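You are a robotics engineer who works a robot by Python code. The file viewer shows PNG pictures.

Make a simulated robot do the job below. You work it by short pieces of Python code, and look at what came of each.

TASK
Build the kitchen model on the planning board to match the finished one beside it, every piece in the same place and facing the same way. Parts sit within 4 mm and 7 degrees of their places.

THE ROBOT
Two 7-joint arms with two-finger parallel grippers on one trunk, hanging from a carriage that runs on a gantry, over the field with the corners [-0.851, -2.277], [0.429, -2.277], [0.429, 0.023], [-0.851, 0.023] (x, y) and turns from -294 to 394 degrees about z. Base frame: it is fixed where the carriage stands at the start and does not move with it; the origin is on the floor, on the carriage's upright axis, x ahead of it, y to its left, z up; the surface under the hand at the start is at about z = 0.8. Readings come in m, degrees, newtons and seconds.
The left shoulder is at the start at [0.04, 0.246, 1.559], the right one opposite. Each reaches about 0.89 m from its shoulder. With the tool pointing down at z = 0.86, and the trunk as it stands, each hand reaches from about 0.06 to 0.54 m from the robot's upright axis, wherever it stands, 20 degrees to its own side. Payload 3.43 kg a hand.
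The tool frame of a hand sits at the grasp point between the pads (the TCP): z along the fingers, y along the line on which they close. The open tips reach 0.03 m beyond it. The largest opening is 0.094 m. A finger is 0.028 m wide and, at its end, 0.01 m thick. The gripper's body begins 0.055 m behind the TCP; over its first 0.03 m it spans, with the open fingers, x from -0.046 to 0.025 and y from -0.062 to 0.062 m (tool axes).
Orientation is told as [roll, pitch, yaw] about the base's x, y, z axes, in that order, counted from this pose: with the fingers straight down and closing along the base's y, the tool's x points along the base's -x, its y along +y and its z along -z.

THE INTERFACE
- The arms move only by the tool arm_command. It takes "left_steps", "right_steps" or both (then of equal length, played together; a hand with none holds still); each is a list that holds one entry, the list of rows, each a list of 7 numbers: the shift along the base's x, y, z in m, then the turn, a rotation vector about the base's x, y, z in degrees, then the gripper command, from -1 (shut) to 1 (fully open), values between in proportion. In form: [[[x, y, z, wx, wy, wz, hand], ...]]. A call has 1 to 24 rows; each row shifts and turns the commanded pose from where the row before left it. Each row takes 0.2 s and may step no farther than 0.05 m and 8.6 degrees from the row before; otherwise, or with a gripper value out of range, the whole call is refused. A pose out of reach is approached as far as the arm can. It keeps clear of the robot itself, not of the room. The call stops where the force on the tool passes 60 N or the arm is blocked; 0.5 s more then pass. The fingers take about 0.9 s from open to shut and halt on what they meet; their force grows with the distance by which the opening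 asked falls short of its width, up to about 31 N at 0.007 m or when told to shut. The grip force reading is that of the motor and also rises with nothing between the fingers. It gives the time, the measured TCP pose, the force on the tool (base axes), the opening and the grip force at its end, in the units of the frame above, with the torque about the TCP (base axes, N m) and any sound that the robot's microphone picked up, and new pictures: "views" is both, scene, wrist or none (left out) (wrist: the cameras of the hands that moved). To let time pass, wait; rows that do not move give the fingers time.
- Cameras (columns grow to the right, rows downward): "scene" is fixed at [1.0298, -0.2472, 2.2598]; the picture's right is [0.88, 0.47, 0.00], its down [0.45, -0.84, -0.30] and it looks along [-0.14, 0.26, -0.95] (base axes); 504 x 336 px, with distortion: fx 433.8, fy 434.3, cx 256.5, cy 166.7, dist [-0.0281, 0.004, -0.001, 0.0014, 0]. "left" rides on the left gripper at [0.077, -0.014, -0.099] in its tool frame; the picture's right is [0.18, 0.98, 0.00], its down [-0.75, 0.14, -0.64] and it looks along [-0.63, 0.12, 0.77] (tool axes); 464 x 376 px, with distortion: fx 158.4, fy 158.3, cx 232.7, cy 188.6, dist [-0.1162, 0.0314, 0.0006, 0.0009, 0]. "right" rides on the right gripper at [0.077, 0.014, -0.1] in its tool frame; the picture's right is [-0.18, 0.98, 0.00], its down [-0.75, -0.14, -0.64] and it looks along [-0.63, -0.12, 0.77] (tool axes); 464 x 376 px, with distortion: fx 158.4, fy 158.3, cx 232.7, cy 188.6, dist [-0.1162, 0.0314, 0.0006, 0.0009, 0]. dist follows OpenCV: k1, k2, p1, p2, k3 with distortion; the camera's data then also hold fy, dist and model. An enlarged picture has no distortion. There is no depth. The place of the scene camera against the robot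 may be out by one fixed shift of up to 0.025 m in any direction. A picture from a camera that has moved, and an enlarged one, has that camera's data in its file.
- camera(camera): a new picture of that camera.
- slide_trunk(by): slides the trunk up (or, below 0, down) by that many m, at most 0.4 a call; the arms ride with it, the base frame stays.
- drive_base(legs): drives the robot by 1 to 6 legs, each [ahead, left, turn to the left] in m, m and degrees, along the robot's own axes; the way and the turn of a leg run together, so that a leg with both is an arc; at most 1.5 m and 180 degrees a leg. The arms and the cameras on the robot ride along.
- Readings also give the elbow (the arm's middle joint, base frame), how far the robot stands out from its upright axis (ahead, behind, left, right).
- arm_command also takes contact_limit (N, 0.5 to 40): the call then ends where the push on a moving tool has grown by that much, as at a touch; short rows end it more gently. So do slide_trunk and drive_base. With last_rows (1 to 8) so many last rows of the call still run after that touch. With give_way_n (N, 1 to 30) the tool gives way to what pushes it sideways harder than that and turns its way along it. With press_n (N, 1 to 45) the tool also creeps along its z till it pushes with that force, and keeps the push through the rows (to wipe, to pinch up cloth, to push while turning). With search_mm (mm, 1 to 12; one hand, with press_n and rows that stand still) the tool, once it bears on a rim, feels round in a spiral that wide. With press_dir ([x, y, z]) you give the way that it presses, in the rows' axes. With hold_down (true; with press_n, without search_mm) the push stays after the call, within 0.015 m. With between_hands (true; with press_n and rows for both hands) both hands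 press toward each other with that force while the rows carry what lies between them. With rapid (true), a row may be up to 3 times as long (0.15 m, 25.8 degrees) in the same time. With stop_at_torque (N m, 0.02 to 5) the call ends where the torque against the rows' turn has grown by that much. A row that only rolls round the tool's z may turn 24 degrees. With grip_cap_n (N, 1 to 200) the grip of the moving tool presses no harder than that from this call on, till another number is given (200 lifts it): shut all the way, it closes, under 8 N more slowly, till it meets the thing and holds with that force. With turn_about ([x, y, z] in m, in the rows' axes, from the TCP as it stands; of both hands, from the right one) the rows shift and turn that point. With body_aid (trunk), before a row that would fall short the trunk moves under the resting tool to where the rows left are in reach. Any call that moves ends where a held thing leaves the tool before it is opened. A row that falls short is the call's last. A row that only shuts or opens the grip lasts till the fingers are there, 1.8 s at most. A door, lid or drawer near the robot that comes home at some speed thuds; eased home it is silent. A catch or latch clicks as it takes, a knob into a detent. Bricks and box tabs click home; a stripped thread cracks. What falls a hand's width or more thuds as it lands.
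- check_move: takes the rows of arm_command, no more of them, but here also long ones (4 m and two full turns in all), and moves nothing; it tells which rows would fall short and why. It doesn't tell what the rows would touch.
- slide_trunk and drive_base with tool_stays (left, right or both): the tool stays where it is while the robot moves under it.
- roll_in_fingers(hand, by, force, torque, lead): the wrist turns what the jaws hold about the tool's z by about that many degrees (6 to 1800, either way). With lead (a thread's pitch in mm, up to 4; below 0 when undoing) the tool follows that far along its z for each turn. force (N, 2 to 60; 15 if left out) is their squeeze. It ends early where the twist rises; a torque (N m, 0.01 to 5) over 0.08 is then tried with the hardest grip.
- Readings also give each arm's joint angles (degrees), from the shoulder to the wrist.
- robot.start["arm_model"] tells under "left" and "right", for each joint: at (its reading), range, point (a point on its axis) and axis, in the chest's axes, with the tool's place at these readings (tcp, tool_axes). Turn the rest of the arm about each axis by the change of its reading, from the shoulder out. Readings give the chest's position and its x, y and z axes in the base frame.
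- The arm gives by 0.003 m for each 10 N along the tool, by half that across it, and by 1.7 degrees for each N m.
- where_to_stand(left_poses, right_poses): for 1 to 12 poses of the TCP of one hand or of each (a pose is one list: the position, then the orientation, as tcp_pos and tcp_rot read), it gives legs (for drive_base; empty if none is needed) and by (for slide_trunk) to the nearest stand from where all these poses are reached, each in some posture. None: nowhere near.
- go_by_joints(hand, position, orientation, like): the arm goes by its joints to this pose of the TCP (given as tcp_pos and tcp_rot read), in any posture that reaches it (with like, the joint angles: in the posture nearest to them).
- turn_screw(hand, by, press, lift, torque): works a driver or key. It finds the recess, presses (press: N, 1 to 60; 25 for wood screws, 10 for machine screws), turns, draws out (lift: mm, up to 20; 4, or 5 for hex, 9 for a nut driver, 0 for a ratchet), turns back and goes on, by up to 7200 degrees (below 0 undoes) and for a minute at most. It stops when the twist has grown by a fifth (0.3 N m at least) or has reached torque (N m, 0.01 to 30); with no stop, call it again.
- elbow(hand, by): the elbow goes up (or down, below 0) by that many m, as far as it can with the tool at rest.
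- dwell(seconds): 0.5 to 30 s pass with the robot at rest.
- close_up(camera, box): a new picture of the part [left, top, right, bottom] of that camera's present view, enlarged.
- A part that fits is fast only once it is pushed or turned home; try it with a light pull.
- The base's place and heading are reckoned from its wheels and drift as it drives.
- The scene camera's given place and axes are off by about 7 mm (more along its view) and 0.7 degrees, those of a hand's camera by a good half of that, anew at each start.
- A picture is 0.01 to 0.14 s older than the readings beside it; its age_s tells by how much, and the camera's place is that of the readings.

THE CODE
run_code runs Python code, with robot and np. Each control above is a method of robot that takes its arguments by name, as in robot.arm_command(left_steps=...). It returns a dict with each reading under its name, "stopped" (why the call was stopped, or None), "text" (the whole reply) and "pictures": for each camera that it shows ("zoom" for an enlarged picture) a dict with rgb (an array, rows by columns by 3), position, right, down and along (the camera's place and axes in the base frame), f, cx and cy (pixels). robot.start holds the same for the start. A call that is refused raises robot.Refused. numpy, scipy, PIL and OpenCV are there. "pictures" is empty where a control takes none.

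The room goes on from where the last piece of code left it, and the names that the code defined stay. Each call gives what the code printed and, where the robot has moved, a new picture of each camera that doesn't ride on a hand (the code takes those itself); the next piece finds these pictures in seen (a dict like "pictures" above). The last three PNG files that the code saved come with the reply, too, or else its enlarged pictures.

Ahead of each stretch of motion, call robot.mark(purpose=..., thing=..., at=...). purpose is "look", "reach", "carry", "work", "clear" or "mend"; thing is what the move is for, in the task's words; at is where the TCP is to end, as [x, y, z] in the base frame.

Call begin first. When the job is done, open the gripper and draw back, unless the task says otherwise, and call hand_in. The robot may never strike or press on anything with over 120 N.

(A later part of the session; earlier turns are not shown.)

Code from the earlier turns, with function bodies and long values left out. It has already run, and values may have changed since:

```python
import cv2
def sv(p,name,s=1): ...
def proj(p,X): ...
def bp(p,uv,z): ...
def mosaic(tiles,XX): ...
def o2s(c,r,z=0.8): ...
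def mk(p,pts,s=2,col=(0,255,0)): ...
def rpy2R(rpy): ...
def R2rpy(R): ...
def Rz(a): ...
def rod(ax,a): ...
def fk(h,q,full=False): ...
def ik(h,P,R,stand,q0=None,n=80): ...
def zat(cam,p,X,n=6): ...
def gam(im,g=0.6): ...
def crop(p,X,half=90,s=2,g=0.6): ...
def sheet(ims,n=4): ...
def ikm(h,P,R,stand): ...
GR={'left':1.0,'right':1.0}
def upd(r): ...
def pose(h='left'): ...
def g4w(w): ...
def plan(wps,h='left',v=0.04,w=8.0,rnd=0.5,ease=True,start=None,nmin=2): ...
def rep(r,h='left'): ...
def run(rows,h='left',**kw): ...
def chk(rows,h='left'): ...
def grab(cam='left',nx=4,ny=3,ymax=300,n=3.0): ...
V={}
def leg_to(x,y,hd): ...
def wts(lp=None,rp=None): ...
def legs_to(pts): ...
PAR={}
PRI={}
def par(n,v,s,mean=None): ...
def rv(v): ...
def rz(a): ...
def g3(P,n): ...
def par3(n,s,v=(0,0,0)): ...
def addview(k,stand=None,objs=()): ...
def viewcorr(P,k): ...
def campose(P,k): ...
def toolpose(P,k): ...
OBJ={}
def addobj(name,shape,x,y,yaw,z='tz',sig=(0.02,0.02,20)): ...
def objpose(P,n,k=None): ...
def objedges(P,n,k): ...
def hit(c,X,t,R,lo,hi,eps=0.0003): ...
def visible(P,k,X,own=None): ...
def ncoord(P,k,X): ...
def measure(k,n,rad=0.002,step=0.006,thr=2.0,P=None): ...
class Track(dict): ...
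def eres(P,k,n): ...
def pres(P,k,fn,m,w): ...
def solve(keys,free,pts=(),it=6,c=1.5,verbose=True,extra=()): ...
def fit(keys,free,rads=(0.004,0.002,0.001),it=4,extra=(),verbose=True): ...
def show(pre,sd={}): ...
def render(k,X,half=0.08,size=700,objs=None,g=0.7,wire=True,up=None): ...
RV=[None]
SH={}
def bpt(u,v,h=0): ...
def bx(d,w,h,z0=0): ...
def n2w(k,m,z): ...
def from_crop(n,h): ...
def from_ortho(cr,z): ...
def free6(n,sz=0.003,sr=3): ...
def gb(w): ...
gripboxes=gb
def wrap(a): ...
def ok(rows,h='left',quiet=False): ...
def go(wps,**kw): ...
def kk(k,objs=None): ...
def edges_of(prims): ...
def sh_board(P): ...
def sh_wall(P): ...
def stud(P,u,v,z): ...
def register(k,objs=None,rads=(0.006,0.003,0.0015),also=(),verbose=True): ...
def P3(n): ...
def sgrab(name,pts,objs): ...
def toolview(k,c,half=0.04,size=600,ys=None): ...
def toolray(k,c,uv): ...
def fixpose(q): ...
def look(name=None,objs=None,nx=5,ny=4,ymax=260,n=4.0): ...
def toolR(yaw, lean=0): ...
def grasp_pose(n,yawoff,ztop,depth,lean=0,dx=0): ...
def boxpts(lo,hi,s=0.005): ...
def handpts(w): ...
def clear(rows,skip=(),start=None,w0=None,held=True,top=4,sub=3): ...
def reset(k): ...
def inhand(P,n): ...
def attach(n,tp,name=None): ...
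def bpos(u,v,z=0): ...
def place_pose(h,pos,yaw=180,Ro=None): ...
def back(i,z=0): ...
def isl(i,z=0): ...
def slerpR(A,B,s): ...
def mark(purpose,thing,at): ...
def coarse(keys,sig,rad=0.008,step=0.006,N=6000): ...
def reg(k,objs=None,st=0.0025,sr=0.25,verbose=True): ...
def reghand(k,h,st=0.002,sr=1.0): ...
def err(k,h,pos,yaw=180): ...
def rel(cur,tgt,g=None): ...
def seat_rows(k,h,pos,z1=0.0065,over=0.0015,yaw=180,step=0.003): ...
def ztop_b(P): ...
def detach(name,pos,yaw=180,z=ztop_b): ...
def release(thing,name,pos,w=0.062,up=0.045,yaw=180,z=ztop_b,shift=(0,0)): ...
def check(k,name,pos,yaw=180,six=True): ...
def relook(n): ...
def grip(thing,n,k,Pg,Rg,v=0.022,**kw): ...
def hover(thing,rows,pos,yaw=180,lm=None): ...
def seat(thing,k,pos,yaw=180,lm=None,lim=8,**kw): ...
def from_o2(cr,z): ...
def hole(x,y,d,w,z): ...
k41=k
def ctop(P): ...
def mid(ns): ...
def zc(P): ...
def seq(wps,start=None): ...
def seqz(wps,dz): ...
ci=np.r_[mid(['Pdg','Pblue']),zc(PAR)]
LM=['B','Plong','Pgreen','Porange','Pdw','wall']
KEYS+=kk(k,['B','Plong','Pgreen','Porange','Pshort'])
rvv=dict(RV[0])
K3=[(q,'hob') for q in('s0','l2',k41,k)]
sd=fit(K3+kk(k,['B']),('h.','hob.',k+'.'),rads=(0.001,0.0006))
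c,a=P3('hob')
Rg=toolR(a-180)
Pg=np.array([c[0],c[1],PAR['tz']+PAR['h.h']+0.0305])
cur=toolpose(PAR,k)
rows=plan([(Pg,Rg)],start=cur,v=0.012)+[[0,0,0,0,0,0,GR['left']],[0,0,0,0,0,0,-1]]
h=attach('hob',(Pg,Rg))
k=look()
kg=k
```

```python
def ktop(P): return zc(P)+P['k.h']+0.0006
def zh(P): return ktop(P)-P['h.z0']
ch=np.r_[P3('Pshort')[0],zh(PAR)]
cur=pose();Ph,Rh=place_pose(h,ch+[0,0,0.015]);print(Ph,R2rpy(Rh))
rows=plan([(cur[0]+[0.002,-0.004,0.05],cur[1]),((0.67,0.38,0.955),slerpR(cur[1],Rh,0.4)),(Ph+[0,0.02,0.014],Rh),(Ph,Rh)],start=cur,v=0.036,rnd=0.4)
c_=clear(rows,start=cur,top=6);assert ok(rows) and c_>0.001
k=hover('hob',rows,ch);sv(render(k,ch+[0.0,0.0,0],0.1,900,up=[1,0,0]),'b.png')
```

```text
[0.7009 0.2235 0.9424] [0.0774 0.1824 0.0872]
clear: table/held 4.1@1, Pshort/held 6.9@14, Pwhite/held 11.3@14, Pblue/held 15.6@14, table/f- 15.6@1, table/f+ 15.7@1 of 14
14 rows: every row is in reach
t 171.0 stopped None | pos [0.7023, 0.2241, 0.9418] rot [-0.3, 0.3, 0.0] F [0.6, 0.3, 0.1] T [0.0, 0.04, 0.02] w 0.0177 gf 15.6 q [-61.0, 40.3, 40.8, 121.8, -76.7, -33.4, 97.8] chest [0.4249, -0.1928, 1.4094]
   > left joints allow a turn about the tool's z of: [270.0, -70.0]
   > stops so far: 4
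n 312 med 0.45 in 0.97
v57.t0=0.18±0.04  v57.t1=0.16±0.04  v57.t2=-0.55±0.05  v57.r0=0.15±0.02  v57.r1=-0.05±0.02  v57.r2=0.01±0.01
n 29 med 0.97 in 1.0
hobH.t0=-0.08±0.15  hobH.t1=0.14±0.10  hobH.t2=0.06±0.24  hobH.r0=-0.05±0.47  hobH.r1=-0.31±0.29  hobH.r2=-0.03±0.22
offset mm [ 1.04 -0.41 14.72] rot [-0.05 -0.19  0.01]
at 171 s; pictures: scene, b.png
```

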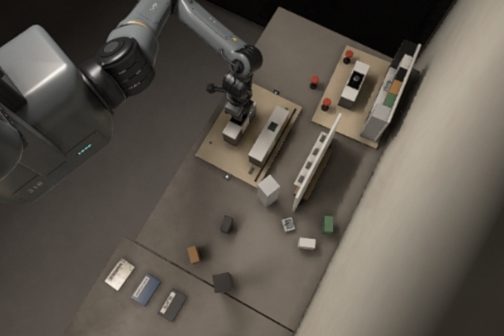

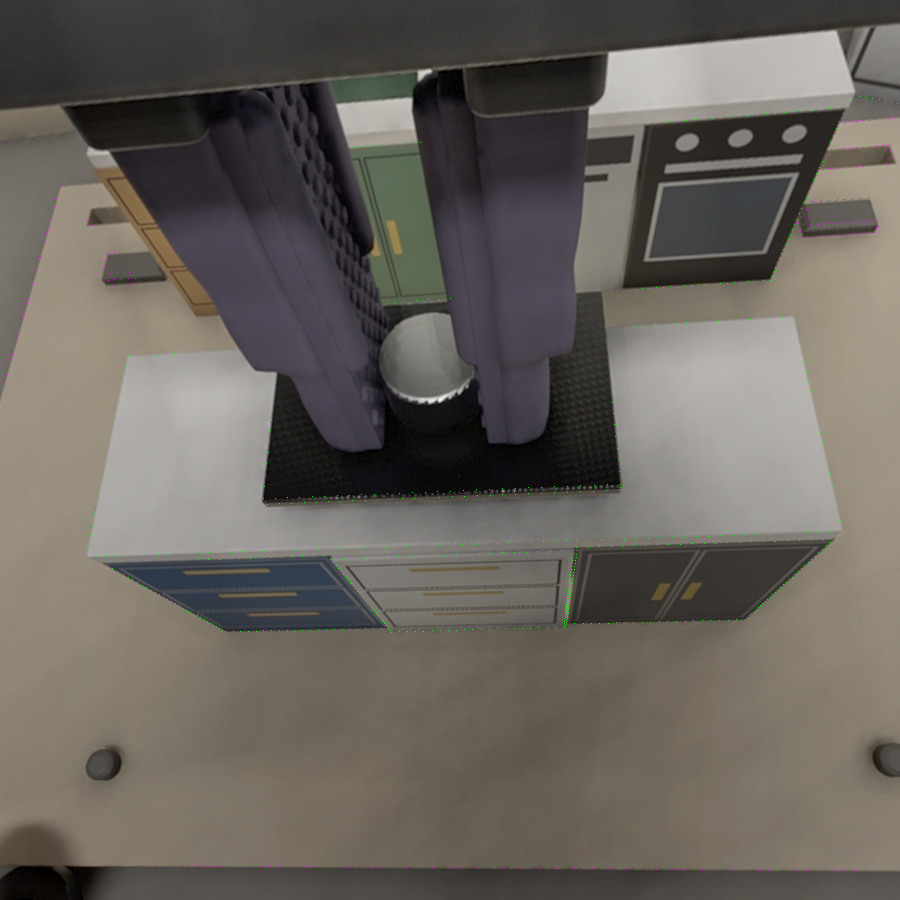

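```python
k57=k;KEYS+=kk(k,['B','Plong','Pshort','Poven','Pdg','Pblue'])
pegs=bp(RV[0],[(103,764),(891,759)],ztop_b(PAR)+0.005);print('pegs',pegs)
t,R=objpose(PAR,h,k)
a1=render(k,t+[-0.02,-0.025,0.01],0.015,500,up=[1,0,0],g=0.5);a2=render(k,t+[0.02,-0.025,0.01],0.015,500,up=[1,0,0],g=0.5)
t,R=objpose(PAR,h,kg);a3=render(kg,t+R@[0.02,0.025,0.01],0.015,500,up=-R[:,0],g=0.5)
sv(sheet([a1,a2,a3],3),'b.png')
```

```text
pegs [[0.6389 0.3265 0.8227]
 [0.6391 0.1194 0.8227]]
at 171 s; pictures: b.png
```

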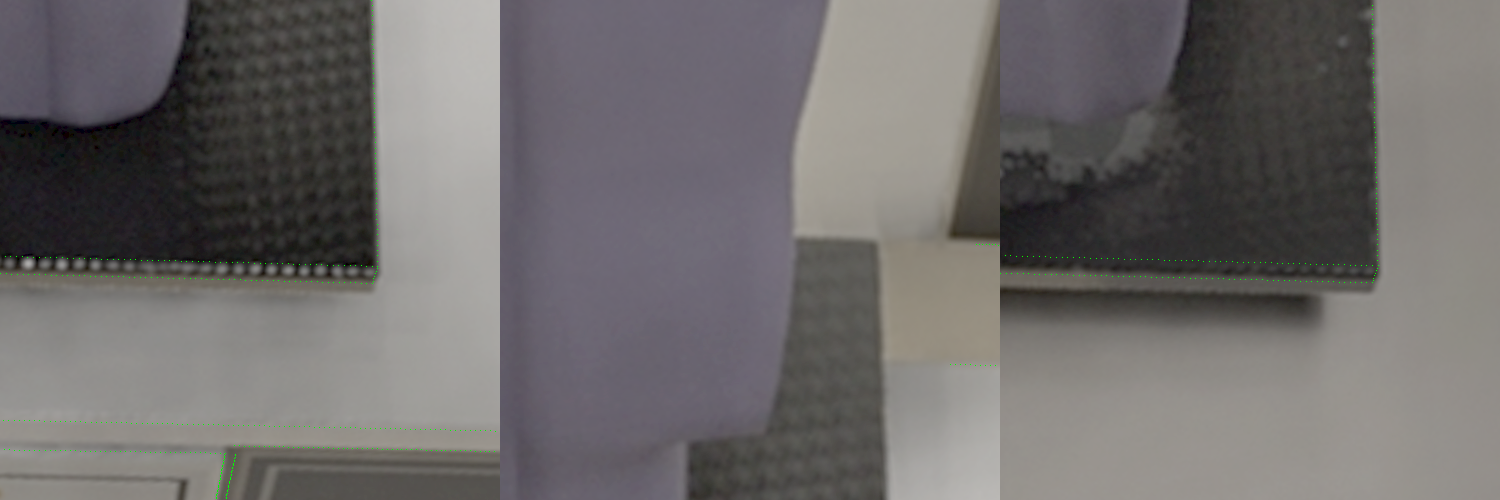

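```python
PAR[h+'.t0']=0.0008;solve([(kg,h)],(h+'.',));show(h);err(k,h,ch)
rows=seat_rows(k,h,ch,z1=0.012,over=0.0015);assert ok(rows)
mark('carry','hob',place_pose(h,ch)[0]);r=run(rows,contact_limit=6)
k=look();reg(k,['B','Pshort','Pblue','Pdg','Plong','Poven']);err(k,h,ch);sv(render(k,ch+[0.0,0.0,0],0.06,700,up=[1,0,0]),'b.png')
```

```text
n 30 med 0.2 in 1.0
hobH.t0=0.79  hobH.t1=0.02  hobH.t2=0.10  hobH.r0=0.08  hobH.r1=-0.18  hobH.r2=0.07
offset mm [ 0.17 -0.54 14.68] rot [-0.18 -0.06 -0.08]
6 rows: every row is in reach
t 172.9 stopped stopped in row 6 (left hand): the force on the tool changed by as much as was asked; the commanded pose now lies on the row's line, as far along as the tool got | pos [0.6997, 0.2238, 0.9283] rot [0.2, 0.4, 0.0] F [-0.5, 1.1, 0.9] T [-0.04, -0.03, 0.01] w 0.0177 gf 15.3 q [-60.0, 39.8, 38.4, 119.9, -74.6, -35.0, 95.6] chest [0.4247, -0.193, 1.4094]
   > left joints allow a turn about the tool's z of: [270.0, -80.0]
   > stops so far: 4
   > stopped in row 6 (left hand): the force on the tool changed by as much as was asked; the commanded pose now lies on the row's line, as far along as the tool got
n 193 med 0.57 in 0.94
v58.t0=-0.67±0.04  v58.t1=-0.04±0.06  v58.t2=0.51±0.05  v58.r0=0.12±0.02  v58.r1=-0.01±0.02  v58.r2=0.12±0.02
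offset mm [-0.69  0.28  1.  ] rot [ 0.28  0.11 -0.02]
at 173 s; pictures: scene, b.png
```

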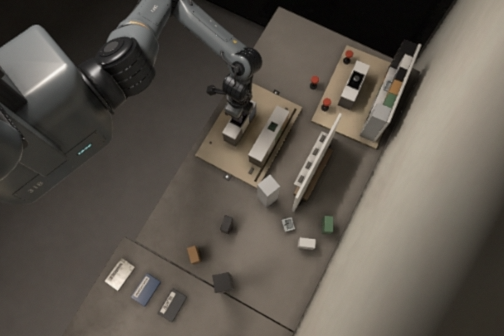

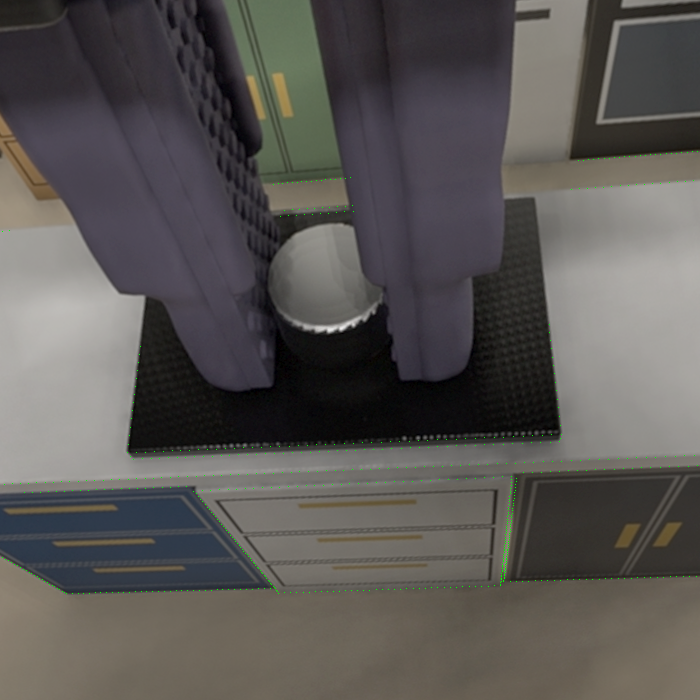

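```python
r=release('hob','Phob',ch,w=0.04,up=0.03,z=zh)
k=look();reg(k,['B','Pshort','Pblue','Pdg','Plong','Poven']);check(k,'Phob',ch)
_eo=edges_of
def edges_of(prims):
    A,B=_eo(prims)
    for kind,lo,hi in prims:
        if kind=='circ':
            n=14;a=np.arange(n+1)*2*np.pi/n;r=(hi[0]-lo[0])/2*1.013;Pn=np.c_[(hi[0]+lo[0])/2+r*np.cos(a),(hi[1]+lo[1])/2+r*np.sin(a),np.full(n+1,hi[2])];A=np.vstack([A,Pn[:-1]]);B=np.vstack([B,Pn[1:]])
    return A,B
def hitcyl(c,X,t,R,lo,hi,eps):
    o=(c-t)@R;d=(X-c)@R;r=(hi[0]-lo[0])/2-0.0004
    a=d[:,0]**2+d[:,1]**2+1e-12;b=o[0]*d[:,0]+o[1]*d[:,1];cc=o[0]**2+o[1]**2-r*r;D=b*b-a*cc;sq=np.sqrt(np.maximum(D,0))
    z0=(lo[2]+0.0001-o[2])/d[:,2];z1=(hi[2]-0.0001-o[2])/d[:,2]
    t0=np.maximum((-b-sq)/a,np.minimum(z0,z1));t1=np.minimum((-b+sq)/a,np.maximum(z0,z1))
    return (D>0)&(t1>t0)&(t0<1)&(t1>0)
def visible(P,k,X,own=None):
    c,R=campose(P,k);ok=np.ones(len(X),bool)
    for n in V[k]['objs']:
        t,Ro=objpose(P,n,k)
        for kind,lo,hi in SH[OBJ[n]['shape']](P):
            if kind=='cyl': ok&=~hitcyl(c,X,t,Ro,lo,hi,0)
            elif kind not in('hole','circ'): ok&=~hit(c,X,t,Ro,lo,hi,0.00005 if n==own else (0.0003 if OBJ[n]['shape']=='board' else -0.0004))
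    if V[k]['cam']!='scene':
        t,Rt=toolpose(P,k)
        for lo,hi in gripboxes(V[k]['w']): ok&=~hit(c,X,t,Rt,lo,hi,0)
    return ok
for n,v,s in [('o.r',0.0145,0.001),('o.rb',0.0145,0.001),('o.h',0.054,0.004),('o.t',0.006,0.001),('o.b',0.005,0.001)]: par(n,v,s)
def cyl(r,z0,z1,kind='cyl'): return (kind,(-r,-r,z0),(r,r,z1))
SH['stool']=lambda P:[cyl(P['o.rb'],0,P['o.b']),cyl(0.0045,0,P['o.h']-0.003),cyl(P['o.r'],P['o.h']-P['o.t'],P['o.h']),cyl(P['o.rb'],0,0.0002,'circ'),cyl(P['o.rb'],0,P['o.b'],'circ'),cyl(P['o.r'],0,P['o.h']-P['o.t'],'circ'),cyl(P['o.r'],0,P['o.h'],'circ')]
for n in('stool1','stool2'): PRI[n+'.a']=(0,1e-4)
K4=[('s0','stool1'),('s0','stool2'),('l2','stool1'),('l2','stool2'),(k41,'stool2')]
sd=fit(K4,('o.','stool'),rads=(0.003,0.0015,0.001));show(('o.','stool'),sd)
# finished model's board, seen by the scene camera
Xb=from_o2([(309,238),(322,542),(904,515),(886,97)],PAR['b.th']);print(Xb)
cs=from_o2([(427,494),(790,477)],PAR['b.th']+0.004);print(cs)
ex=(Xb[2]-Xb[1]);ex/=np.linalg.norm(ex);ey=np.array([-ex[1],ex[0],0]);print('model stools from front edge centre',[((p-(Xb[1]+Xb[2])/2)@ey,(p-(Xb[1]+Xb[2])/2)@ex) for p in cs],'pegs',pegs[:,0]-(PAR['B.x']-PAR['b.front']),pegs[:,1]-PAR['B.y'])
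sv(sheet([render('l2',[0.6,0.35,0.83],0.05,500,up=[0,0,1]),render('s0',[0.6,0.35,0.83],0.05,500),render('l2',[0.857,0.494,0.83],0.05,500,up=[0,0,1]),render(k,ch,0.06,500,up=[1,0,0])],2),'b.png')
```

```text
clear: Phob/f- 3.5@1, Phob/f+ 3.6@1, Pshort/f- 6.3@1, Pshort/f+ 6.7@1 of 3
t 174.5 stopped None | pos [0.7004, 0.2246, 0.9574] rot [0.2, 0.3, 0.0] F [-0.9, -0.4, -0.3] T [0.02, -0.05, 0.01] w 0.0399 gf 0.1 q [-62.4, 40.8, 43.6, 124.2, -79.4, -32.4, 100.7] chest [0.4247, -0.193, 1.4094]
   > left joints allow a turn about the tool's z of: [270.0, -70.0]
   > stops so far: 4
n 198 med 0.45 in 0.95
v59.t0=-0.35±0.06  v59.t1=0.05±0.08  v59.t2=-0.60±0.06  v59.r0=0.12±0.03  v59.r1=-0.02±0.03  v59.r2=-0.01±0.02
n 35 med 0.32 in 1.0
Phob offset mm [-0.42  0.38  1.23] rot [ 0.1  -0.57 -0.29]
n 393 med 0.56 in 0.94
stool1.x=599.87±0.07  stool1.y=349.92±0.08  stool1.a=0.00±0.01  stool2.x=856.54±0.05  stool2.y=494.70±0.05  stool2.a=-0.00±0.01  o.r=0.80±0.00  o.rb=0.80±0.00  o.h=54.41±0.12  o.t=7.37±0.20  o.b=5.35±0.18
[[1.0712 0.7111 0.8177]
 [0.8935 0.7012 0.8177]
 [0.9129 0.3624 0.8177]
 [1.158  0.3761 0.8177]]
[[0.9225 0.638  0.8217]
 [0.9348 0.4273 0.8217]]
model stools from front edge centre [(np.float64(0.0253757956007827), np.float64(-0.10491793490537292)), (np.float64(0.02550766567555671), np.float64(0.10612059672874029))] pegs [0.0247 0.0248] [ 0.1034 -0.1037]
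at 174 s; pictures: scene, b.png
```

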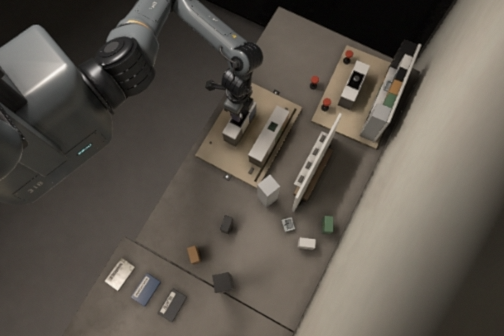

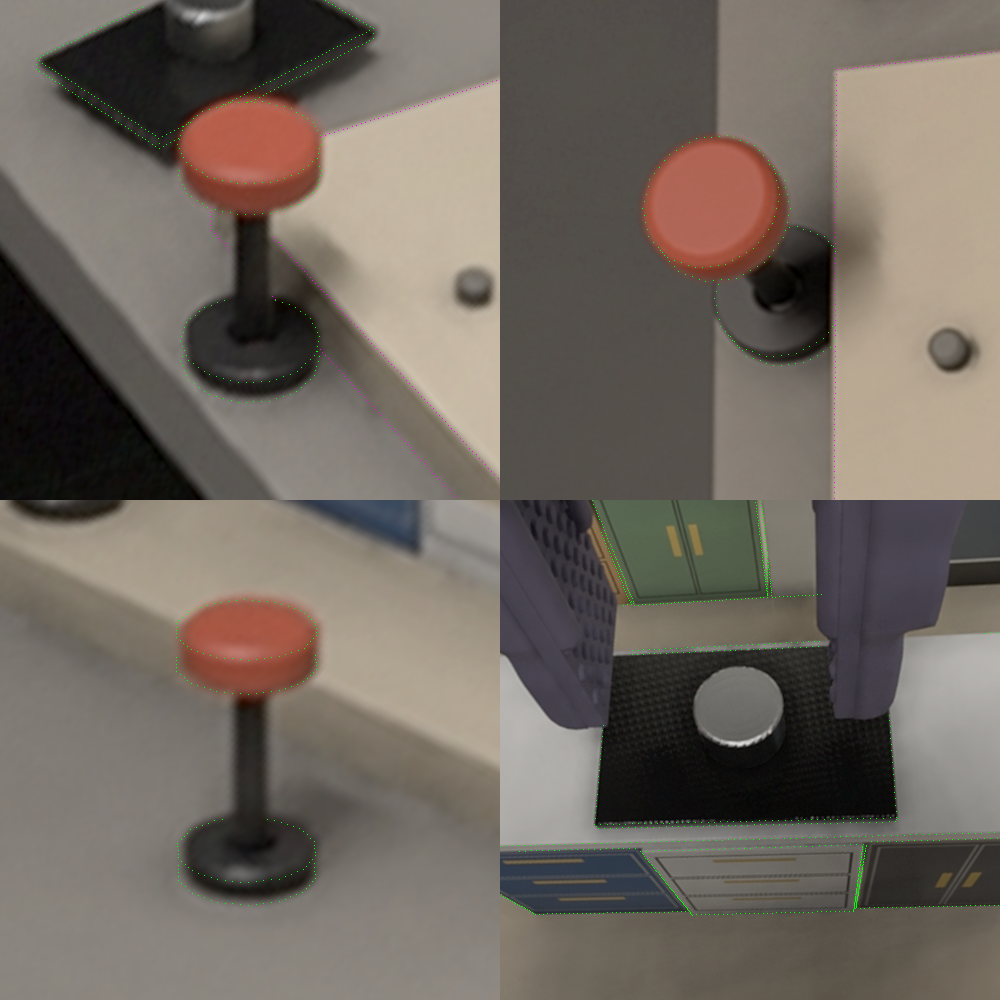

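```python
c,_=P3('stool1');Rg=toolR(0);Pg=np.array([c[0],c[1],PAR['tz']+0.0507+0.014])
pegL=np.array([pegs[0,0],pegs[0,1],ztop_b(PAR)]);pegR=np.array([pegs[1,0],pegs[1,1],ztop_b(PAR)])
cur=toolpose(PAR,k);rows=plan([((0.635,0.33,0.95),None),(Pg+[0,0,0.032],Rg,g4w(0.046))],start=cur,v=0.03)
clear(rows,start=cur);ok(rows)
c2,_=P3('stool2')
seq([((0.635,0.33,0.95),Rg),(Pg+[0,0,0.03],Rg),(Pg,Rg),(Pg+[0,0,0.03],Rg),(pegL+[0,0,0.075],Rg),(pegL+[0,0,0.065],Rg),(pegL+[0,0,0.1],Rg),((*c2,0.9),Rg),((*c2,0.867),Rg),((*c2,0.9),Rg),((0.7,0.4,0.97),Rg),((0.64,0.2,0.93),Rg),(pegR+[0,0,0.08],Rg),(pegR+[0,0,0.065],Rg),(pegR+[0,0,0.11],Rg)])
```

```text
clear: Phob/f- 11.7@3, stool1/f- 15.3@8, stool1/f+ 15.3@8, Phob/f+ 20.8@1 of 8
8 rows: every row is in reach
15 rows: every row is in reach
at 174 s; pictures: scene
```

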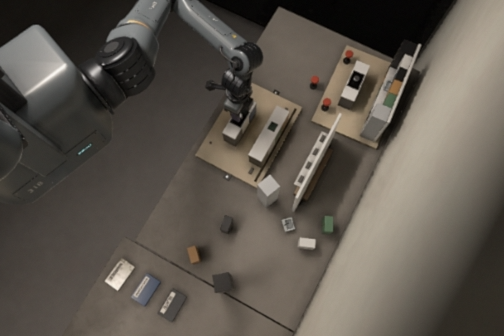

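```python
mark('reach','stool',Pg);r=run(rows)
k=look();reg(k,['B','Pshort','Pblue','stool1']);
sd=fit(K4+kk(k,['stool1']),('o.','stool'),rads=(0.0015,0.0008));show(('o.','stool'),sd);print(PAR['o.r'],PAR['o.rb'])
sv(render(k,[0.615,0.34,0.83],0.06,800,up=[1,0,0]),'b.png')
```

```text
t 177.2 stopped None | pos [0.6014, 0.3507, 0.8999] rot [-0.2, 0.2, -0.1] F [0.3, 0.2, -0.2] T [-0.01, 0.01, -0.02] w 0.0459 gf 0.0 q [-64.2, 21.9, 53.7, 102.7, -70.1, -28.9, 57.3] chest [0.4247, -0.1929, 1.4091]
   > left joints allow a turn about the tool's z of: [230.0, -120.0]
   > stops so far: 4
n 119 med 0.65 in 0.92
v60.t0=1.06±0.09  v60.t1=-0.67±0.06  v60.t2=-0.27±0.16  v60.r0=-0.10±0.04  v60.r1=0.33±0.06  v60.r2=0.06±0.03
n 466 med 0.48 in 0.97
stool1.x=599.83±0.04  stool1.y=349.94±0.03  stool1.a=-0.00±0.01  stool2.x=856.44±0.05  stool2.y=494.78±0.05  stool2.a=0.00±0.01  o.r=0.80±0.00  o.rb=0.80±0.00  o.h=54.25±0.08  o.t=7.01±0.15  o.b=6.13±0.13
0.014026436014637723 0.013943024368592662
at 177 s; pictures: scene, b.png
```

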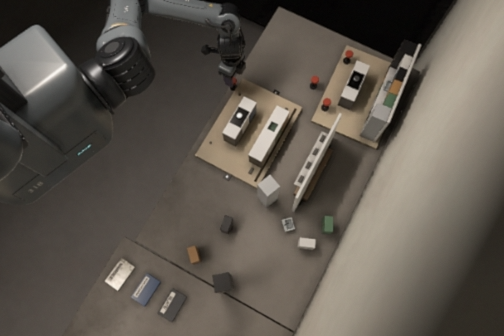

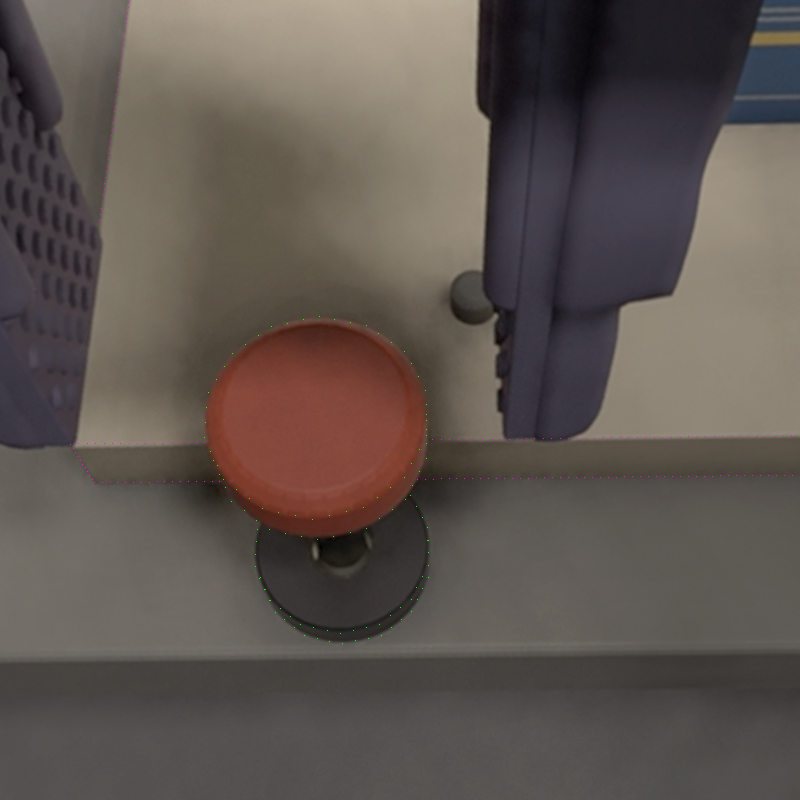

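```python
c,_=P3('stool1');Pg=np.array([c[0],c[1],PAR['tz']+0.0507+0.014])
def stoolgrip(n,k,Pg,Rg):
    cur=toolpose(PAR,k);rows=plan([(Pg,Rg)],start=cur,v=0.014)+[[0,0,0,0,0,0,GR['left']],[0,0,0,0,0,0,-1]];assert ok(rows,quiet=True)
    mark('reach','stool',Pg);r=run(rows);assert r['left_grip_width']>0.02;h=attach(n,(Pg,Rg));PRI[h+'.r2']=(0,1e-4);return h
def reghand_s(k,h):
    coarse(kk(k,[h]),{h+'.t0':0.0015,h+'.t1':0.001,h+'.t2':0.001,h+'.r0':0.015,h+'.r1':0.03},rad=0.005);sd=fit(kk(k,[h]),(h+'.',),rads=(0.001,0.0006));show(h+'.',sd)
h=stoolgrip('stool1',k,Pg,Rg)
k=look();reg(k,['B','Pblue']);reghand_s(k,h);kg=k
cur=toolpose(PAR,k);Ph,Rh=place_pose(h,pegL+[0,0,0.012],yaw=0);print(Ph,R2rpy(Rh))
rows=plan([(cur[0]+[-0.002,0,0.03],cur[1]),(Ph+[-0.012,0.007,0.006],Rh),(Ph,Rh)],start=cur,v=0.018,rnd=0.3);clear(rows,start=cur);ok(rows)
sv(render(k,[0.6,0.35,0.83],0.05,600,up=[1,0,0]),'b.png')
```

```text
t 179.8 stopped None | pos [0.5988, 0.3485, 0.8674] rot [0.0, -0.7, -0.1] F [-0.2, 0.6, 0.2] T [0.01, 0.01, -0.01] w 0.0266 gf 18.0 q [-57.6, 17.0, 53.9, 97.9, -68.3, -33.6, 48.2] chest [0.4246, -0.193, 1.4088]
   > left joints allow a turn about the tool's z of: [220.0, -130.0]
   > stops so far: 4
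n 27 med 0.47 in 0.96
v61.t0=2.15±0.30  v61.t1=0.44±0.25  v61.t2=-2.08±0.48  v61.r0=-0.31±0.07  v61.r1=0.02±0.13  v61.r2=-0.18±0.07
n 61 med 0.41 in 0.95
stool1H.t0=-1.75±0.10  stool1H.t1=0.79±0.05  stool1H.t2=1.83±0.21  stool1H.r0=-0.23±0.09  stool1H.r1=0.58±0.09  stool1H.r2=0.00±0.01
[0.6365 0.326  0.8962] [-0.2337 -0.583   0.0204]
clear: table/held -1.9@1, B/held -1.8@1, B/f+ 19.1@1, B/f- 19.2@1 of 6
6 rows: every row is in reach
at 180 s; pictures: scene, b.png
```

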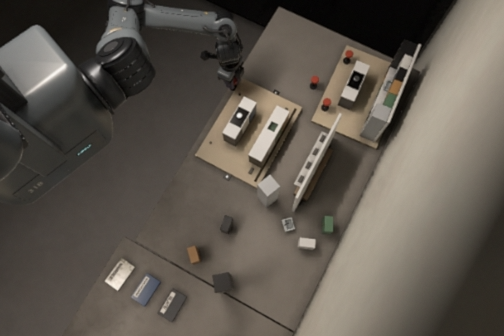

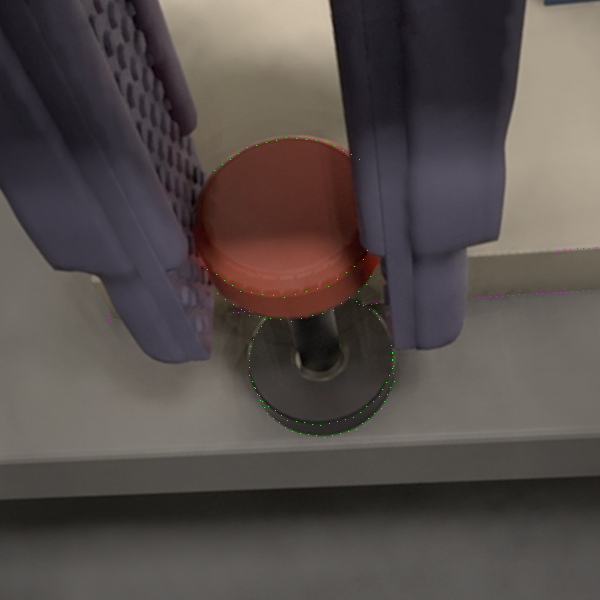

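```python
cur=pose();rows=plan([(cur[0]+[-0.002,0,0.031],cur[1]),(Ph+[-0.012,0.007,0.007],Rh),(Ph+[0,0,0.001],Rh)],start=cur,v=0.018,rnd=0.3);clear(rows,start=cur);assert ok(rows)
mark('carry','stool',place_pose(h,pegL,yaw=0)[0]);r=run(rows)
k=look();reg(k,['B','Pblue','Pshort','Pwhite','Pdg']);reghand_s(k,h);err(k,h,pegL,0)
sv(render(k,pegL+[0,0,0.02],0.08,800,up=[1,0,0]),'b.png')
```

```text
clear: B/held -1.1@1, table/held 0.8@1, B/f+ 22.0@1, B/f- 22.0@1 of 6
6 rows: every row is in reach
t 181.5 stopped None | pos [0.6369, 0.3255, 0.8971] rot [0.0, -0.6, -0.1] F [-0.3, 0.1, -0.2] T [-0.02, 0.0, 0.02] w 0.0266 gf 18.0 q [-56.6, 20.7, 54.0, 104.6, -75.5, -35.4, 60.5] chest [0.4246, -0.193, 1.4088]
   > left joints allow a turn about the tool's z of: [230.0, -110.0]
   > stops so far: 4
n 116 med 0.44 in 1.0
v62.t0=1.94±0.12  v62.t1=0.72±0.07  v62.t2=-1.09±0.14  v62.r0=-0.14±0.04  v62.r1=0.03±0.06  v62.r2=-0.05±0.03
n 61 med 0.41 in 0.93
stool1H.t0=-1.57±0.10  stool1H.t1=0.78±0.05  stool1H.t2=1.37±0.21  stool1H.r0=-0.38±0.09  stool1H.r1=0.43±0.08  stool1H.r2=0.00±0.01
offset mm [ 0.54  0.26 12.36] rot [ 0.41 -0.13 -0.16]
at 181 s; pictures: scene, b.png
```

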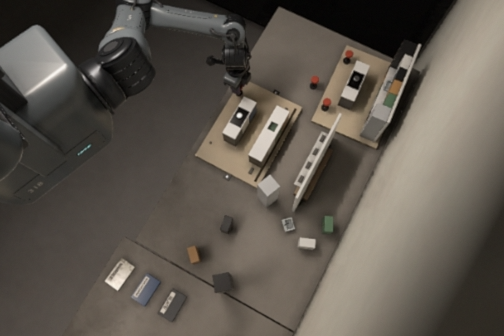

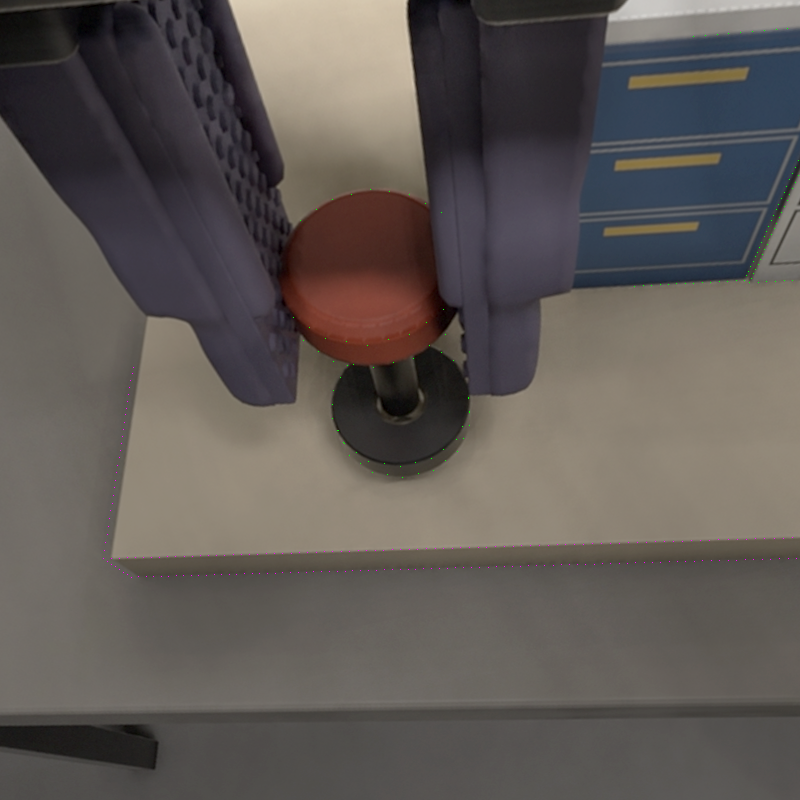

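```python
for n in PAR:
    if n.startswith(k+'.t'): pass
ns=[k+'.t%d'%i for i in range(3)]+[k+'.r%d'%i for i in range(3)]
register(k,['B','Pshort','Pblue','Pwhite','Pdg'],rads=(0.003,0.002,0.001));show(k);err(k,h,pegL,0)
sv(sheet([render(k,bpos(-0.19,0.16),0.03,600,up=[1,0,0]),render(k,isl(2,0.04)+[-0.024,0.0,0],0.07,600,up=[1,0,0]),render(k57,pegL,0.015,600,up=[1,0,0],wire=False),render(k57,pegR,0.015,600,up=[1,0,0],wire=False)],2),'b.png')
```

```text
n 122 med 0.45 in 0.95
v62.t0=1.83  v62.t1=0.75  v62.t2=-0.93  v62.r0=-0.11  v62.r1=0.01  v62.r2=-0.03
offset mm [ 0.46  0.32 12.51] rot [ 0.45 -0.15 -0.15]
at 181 s; pictures: b.png
```

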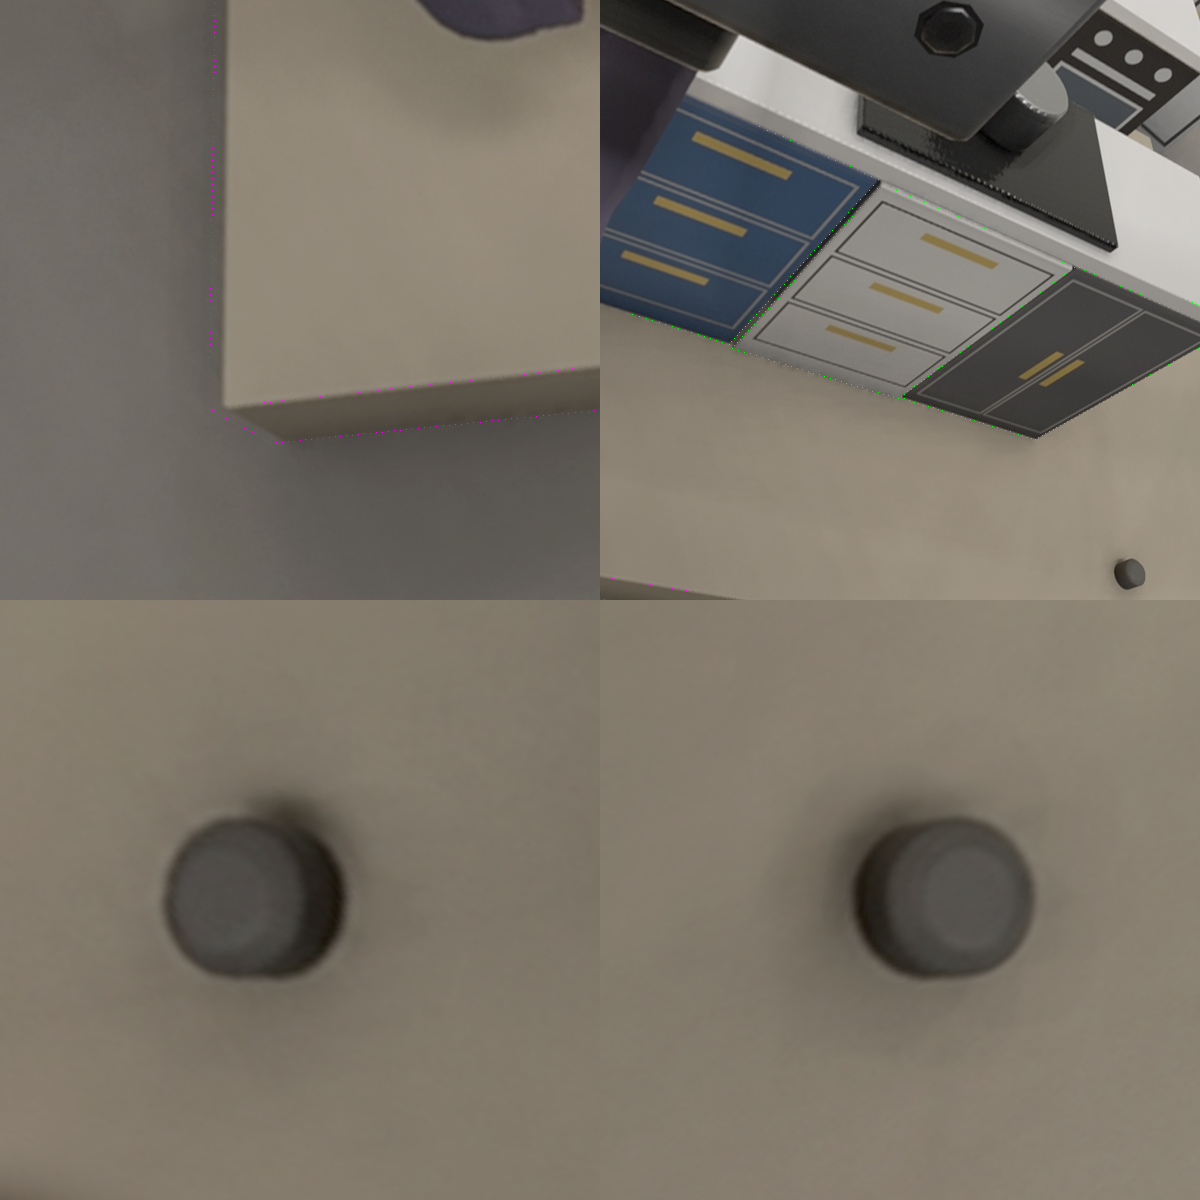

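```python
pegL=pegL+[0.0001,0.0014,0];pegR=pegR+[0.0001,-0.0013,0]
def pegview(k,peg,size=400):
    im=render(k,peg,0.012,size,up=[1,0,0],wire=False)
    for z in(0,0.004):
        for a in np.radians(np.arange(0,360,10)):
            u=proj(RV[0],peg+[0.004*np.cos(a),0.004*np.sin(a),z]);cv2.circle(im,(int(u[0]),int(u[1])),1,(0,255,0) if z else (255,0,255))
    return im
sv(sheet([pegview(k57,pegL),pegview(k57,pegR),pegview(k,pegR),pegview('v60',pegL),pegview('l3',pegR),pegview('s0',pegL)],3),'b.png');err(k,h,pegL,0)
```

```text
offset mm [ 0.36 -1.08 12.51] rot [ 0.45 -0.15 -0.15]
at 181 s; pictures: b.png
```

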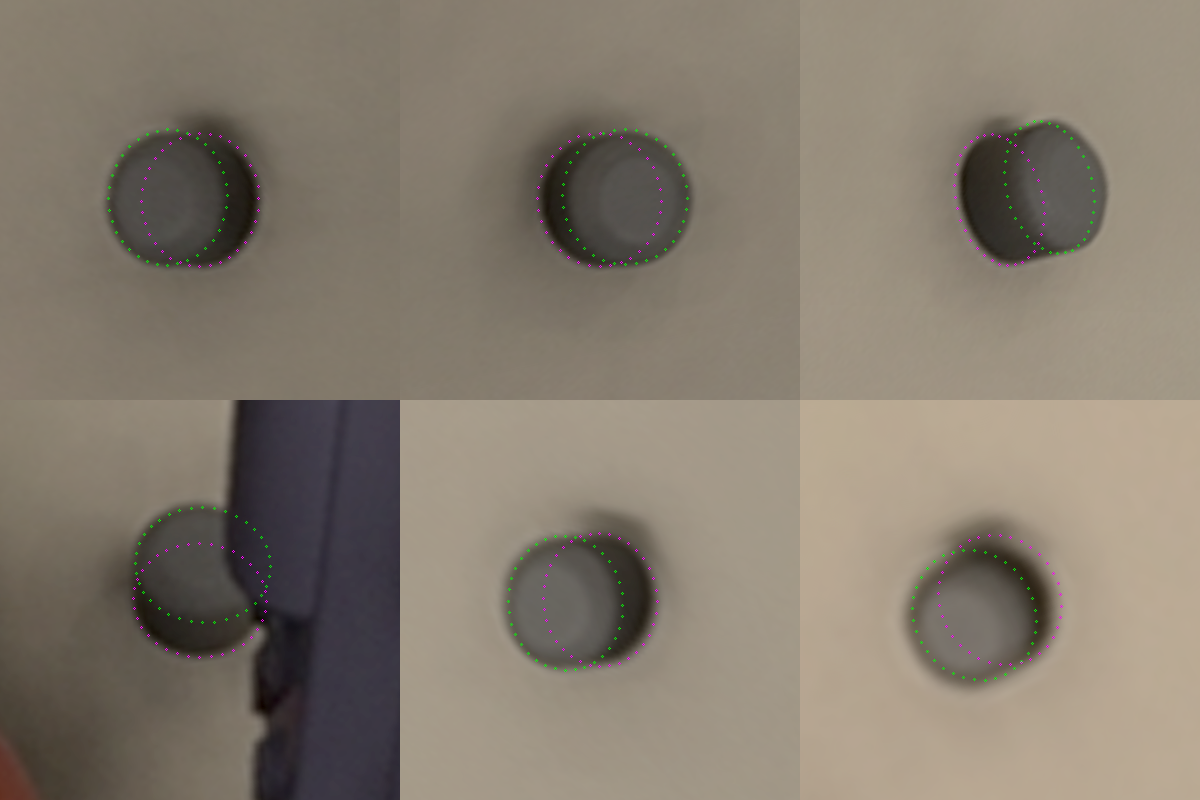

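```python
PAR[k+'.t1']+=0.0007
rows=seat_rows(k,h,pegL,z1=0.009,over=0.0015,yaw=0);print(np.array(rows[0]));r=run(rows,contact_limit=5)
k=look();reg(k,['B','Pblue','Pshort','Pwhite','Pdg']);reghand_s(k,h);err(k,h,pegL,0)
sv(render(k,pegL+[0,0,0.02],0.05,600,up=[1,0,0]),'b.png')
```

```text
[-0.0002  0.0009 -0.0035 -0.4452  0.1529  0.1469 -1.    ]
t 182.9 stopped None | pos [0.6361, 0.3267, 0.8817] rot [-0.5, -0.7, 0.4] F [1.3, 0.4, 0.6] T [0.08, -0.05, 0.03] w 0.0266 gf 17.9 q [-55.4, 20.6, 52.7, 101.9, -73.6, -35.4, 58.4] chest [0.4248, -0.1928, 1.4088]
   > left joints allow a turn about the tool's z of: [230.0, -120.0]
   > stops so far: 4
n 97 med 0.42 in 1.0
v63.t0=1.18±0.11  v63.t1=0.31±0.07  v63.t2=-0.33±0.21  v63.r0=-0.08±0.06  v63.r1=0.08±0.07  v63.r2=0.00±0.03
n 46 med 0.49 in 0.98
stool1H.t0=-2.55±0.12  stool1H.t1=1.01±0.07  stool1H.t2=1.68±0.22  stool1H.r0=-0.56±0.10  stool1H.r1=-0.47±0.09  stool1H.r2=0.00±0.01
offset mm [ 0.81 -0.91 -1.6 ] rot [ 0.13 -0.91  0.37]
at 183 s; pictures: scene, b.png
```

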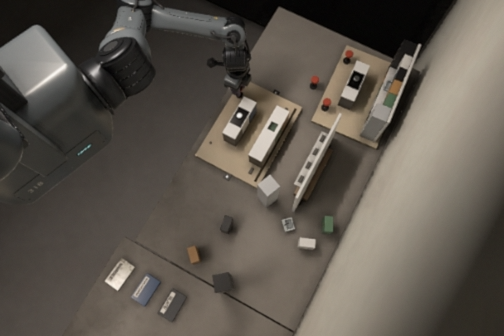

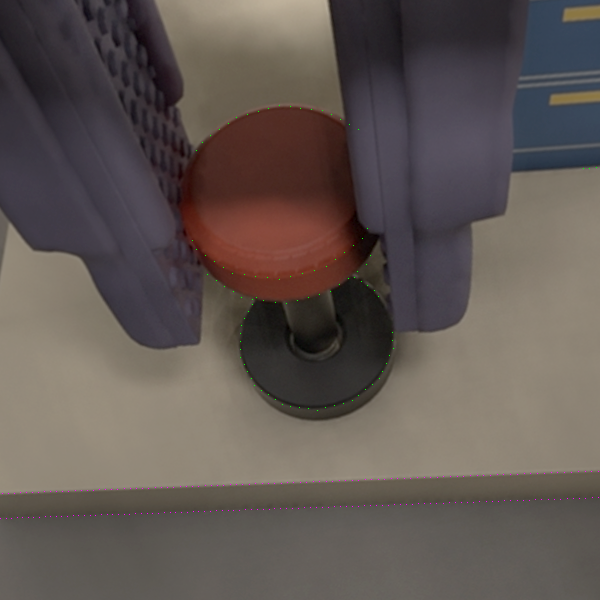

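```python
r=release('stool','PstoolL',pegL,w=0.046,up=0.045,yaw=0);PRI['PstoolL.a']=(PAR['PstoolL.a'],1e-4)
k=look();reg(k,['B','Pblue','Pshort','Pwhite','Pdg']);check(k,'PstoolL',pegL,0,six=False)
a1=render(k,pegL+[0,0,0.02],0.05,500,up=[1,0,0])
c,_=P3('stool2');Rg=toolR(0);Pg=np.array([c[0],c[1],PAR['tz']+0.0507+0.014])
cur=toolpose(PAR,k);rows=plan([((0.68,0.385,0.935),None),(Pg+[-0.02,-0.012,0.045],Rg),(Pg+[0,0,0.032],Rg,g4w(0.046))],start=cur,v=0.036)
assert clear(rows,start=cur)>0.005 and ok(rows)
mark('reach','stool',Pg);r=run(rows)
k=look();reg(k,['stool2']);
sv(sheet([a1,render(k,Pg+[0,0,-0.04],0.06,500,up=[1,0,0])],2),'b.png')
```

```text
clear: PstoolL/f+ 7.4@1, PstoolL/f- 10.2@1, Pshort/f- 24.8@3 of 4
t 184.7 stopped None | pos [0.637, 0.3256, 0.9265] rot [-0.4, -0.7, 0.5] F [0.1, 0.4, 0.0] T [0.01, 0.0, -0.01] w 0.0454 gf 0.1 q [-60.8, 23.0, 56.3, 108.8, -78.4, -31.4, 67.0] chest [0.4246, -0.1931, 1.4091]
   > left joints allow a turn about the tool's z of: [240.0, -100.0]
   > stops so far: 4
n 131 med 0.32 in 1.0
v64.t0=1.43±0.15  v64.t1=0.16±0.08  v64.t2=-1.42±0.16  v64.r0=-0.10±0.04  v64.r1=0.04±0.06  v64.r2=-0.01±0.03
n 70 med 0.8 in 0.83
PstoolL offset mm [-0.27 -1.09  0.  ] rot [ 0.  0. -0.]
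clear: stool2/f+ 15.3@10, stool2/f- 15.3@10, Pshort/f- 16.8@1, Pblue/f- 18.9@1 of 10
10 rows: every row is in reach
t 187.2 stopped None | pos [0.8561, 0.4974, 0.8995] rot [-0.4, 0.3, -0.3] F [-1.2, 0.5, -0.8] T [-0.01, 0.0, 0.0] w 0.0454 gf 0.0 q [-4.6, 65.3, 9.0, 26.8, -69.7, -14.0, 41.3] chest [0.4246, -0.1949, 1.4114]
   > left joints allow a turn about the tool's z of: [260.0, -350.0]
   > stops so far: 4
n 74 med 0.32 in 0.93
v65.t0=1.05±0.16  v65.t1=-0.22±0.08  v65.t2=1.36±0.25  v65.r0=-0.13±0.07  v65.r1=0.18±0.08  v65.r2=0.01±0.15
at 187 s; pictures: scene, b.png
```

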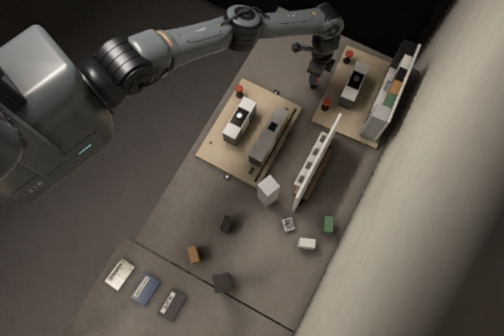

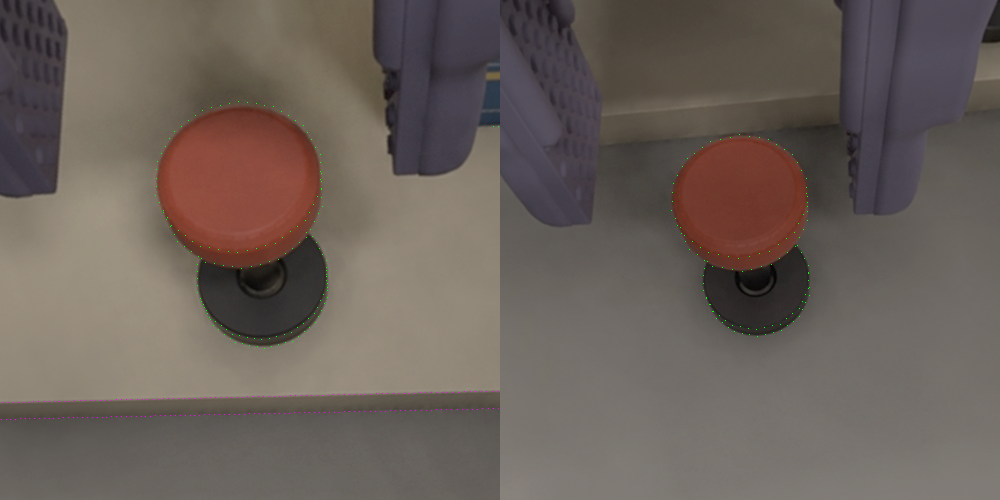

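```python
h=stoolgrip('stool2',k,Pg,Rg)
k=look();reghand_s(k,h);kg=k
cur=pose();Ph,Rh=place_pose(h,pegR+[0,0,0.012],yaw=0);print(Ph,R2rpy(Rh))
rows=plan([(cur[0]+[-0.005,-0.003,0.04],cur[1]),((0.762,0.38,0.925),Rh),((0.757,0.14,0.925),Rh),((0.72,0.092,0.915),Rh),(Ph+[0.012,-0.012,0.008],Rh),(Ph,Rh)],start=cur,v=0.036,rnd=0.4);clear(rows,start=cur,top=8);ok(rows)
sv(render(k,Pg+[0,0,-0.04],0.05,400,up=[1,0,0]),'b.png')
```

```text
t 189.6 stopped None | pos [0.8549, 0.4938, 0.8666] rot [0.3, 0.0, -0.1] F [-0.2, -0.7, 0.2] T [-0.03, 0.0, -0.03] w 0.0271 gf 18.4 q [9.1, 61.9, 1.5, 12.4, -64.0, -16.2, 30.5] chest [0.4247, -0.1949, 1.4114]
   > left joints allow a turn about the tool's z of: [270.0, -330.0]
   > stops so far: 4
n 59 med 0.47 in 0.95
stool2H.t0=-2.20±0.10  stool2H.t1=0.54±0.05  stool2H.t2=1.10±0.21  stool2H.r0=-0.10±0.08  stool2H.r1=-0.38±0.08  stool2H.r2=0.00±0.01
[0.6374 0.1177 0.8955] [-0.1039  0.3816  0.0189]
clear: table/held 2.9@1, Pshort/f+ 5.7@14, Pdg/f+ 6.0@14, Pshort/held 10.5@14, Pdg/held 11.4@14, B/held 12.0@18, Porange/held 13.7@8, Plong/held 13.7@8 of 18
18 rows: every row is in reach
at 190 s; pictures: scene, b.png
```

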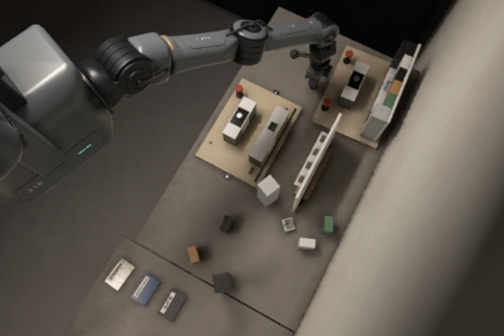

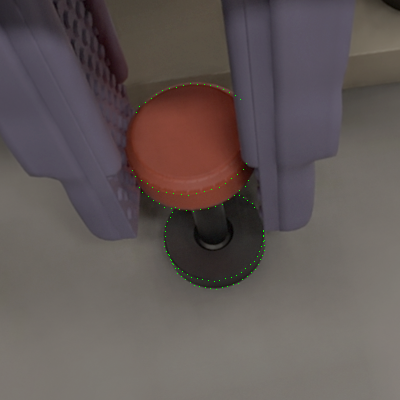

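```python
rows=plan([(cur[0]+[-0.008,-0.006,0.05],cur[1]),((0.775,0.38,0.975),Rh),((0.757,0.15,0.975),Rh),((0.715,0.085,0.955),Rh),(Ph+[0.006,-0.012,0.018],Rh),(Ph,Rh)],start=cur,v=0.036,rnd=0.4);c_=clear(rows,start=cur,top=8)
assert ok(rows)
mark('carry','stool',place_pose(h,pegR,yaw=0)[0]);r=run(rows)
k=look();reg(k,['B','Pblue','Pshort','Pwhite','Pdg','PstoolL','Poven']);reghand_s(k,h);err(k,h,pegR,0)
sv(render(k,pegR+[0,0,0.02],0.1,800,up=[1,0,0]),'b.png')
```

```text
clear: table/held 2.9@1, Pshort/held 10.9@14, B/held 12.0@19, Pdg/held 15.3@14, Plong/held 15.5@8, Porange/held 20.4@8, Pshort/f+ 21.2@18, Pgreen/held 21.3@9 of 19
19 rows: every row is in reach
t 193.9 stopped None | pos [0.6389, 0.1193, 0.8963] rot [0.1, 0.1, 0.0] F [1.0, -0.8, -0.2] T [0.04, 0.01, -0.01] w 0.0271 gf 17.9 q [-64.0, 48.4, 12.8, 129.1, -49.8, -47.1, 101.8] chest [0.4248, -0.195, 1.4117]
   > left joints allow a turn about the tool's z of: [290.0, -90.0]
   > stops so far: 4
n 177 med 0.5 in 0.97
v67.t0=0.97±0.09  v67.t1=0.79±0.11  v67.t2=0.66±0.14  v67.r0=-0.29±0.05  v67.r1=0.18±0.06  v67.r2=-0.14±0.02
n 62 med 0.41 in 0.95
stool2H.t0=-2.36±0.10  stool2H.t1=0.46±0.05  stool2H.t2=1.46±0.20  stool2H.r0=-0.02±0.09  stool2H.r1=-0.15±0.08  stool2H.r2=-0.00±0.01
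offset mm [ 2.06  2.84 11.91] rot [-0.1  0.1 -0.1]
at 194 s; pictures: scene, b.png
```

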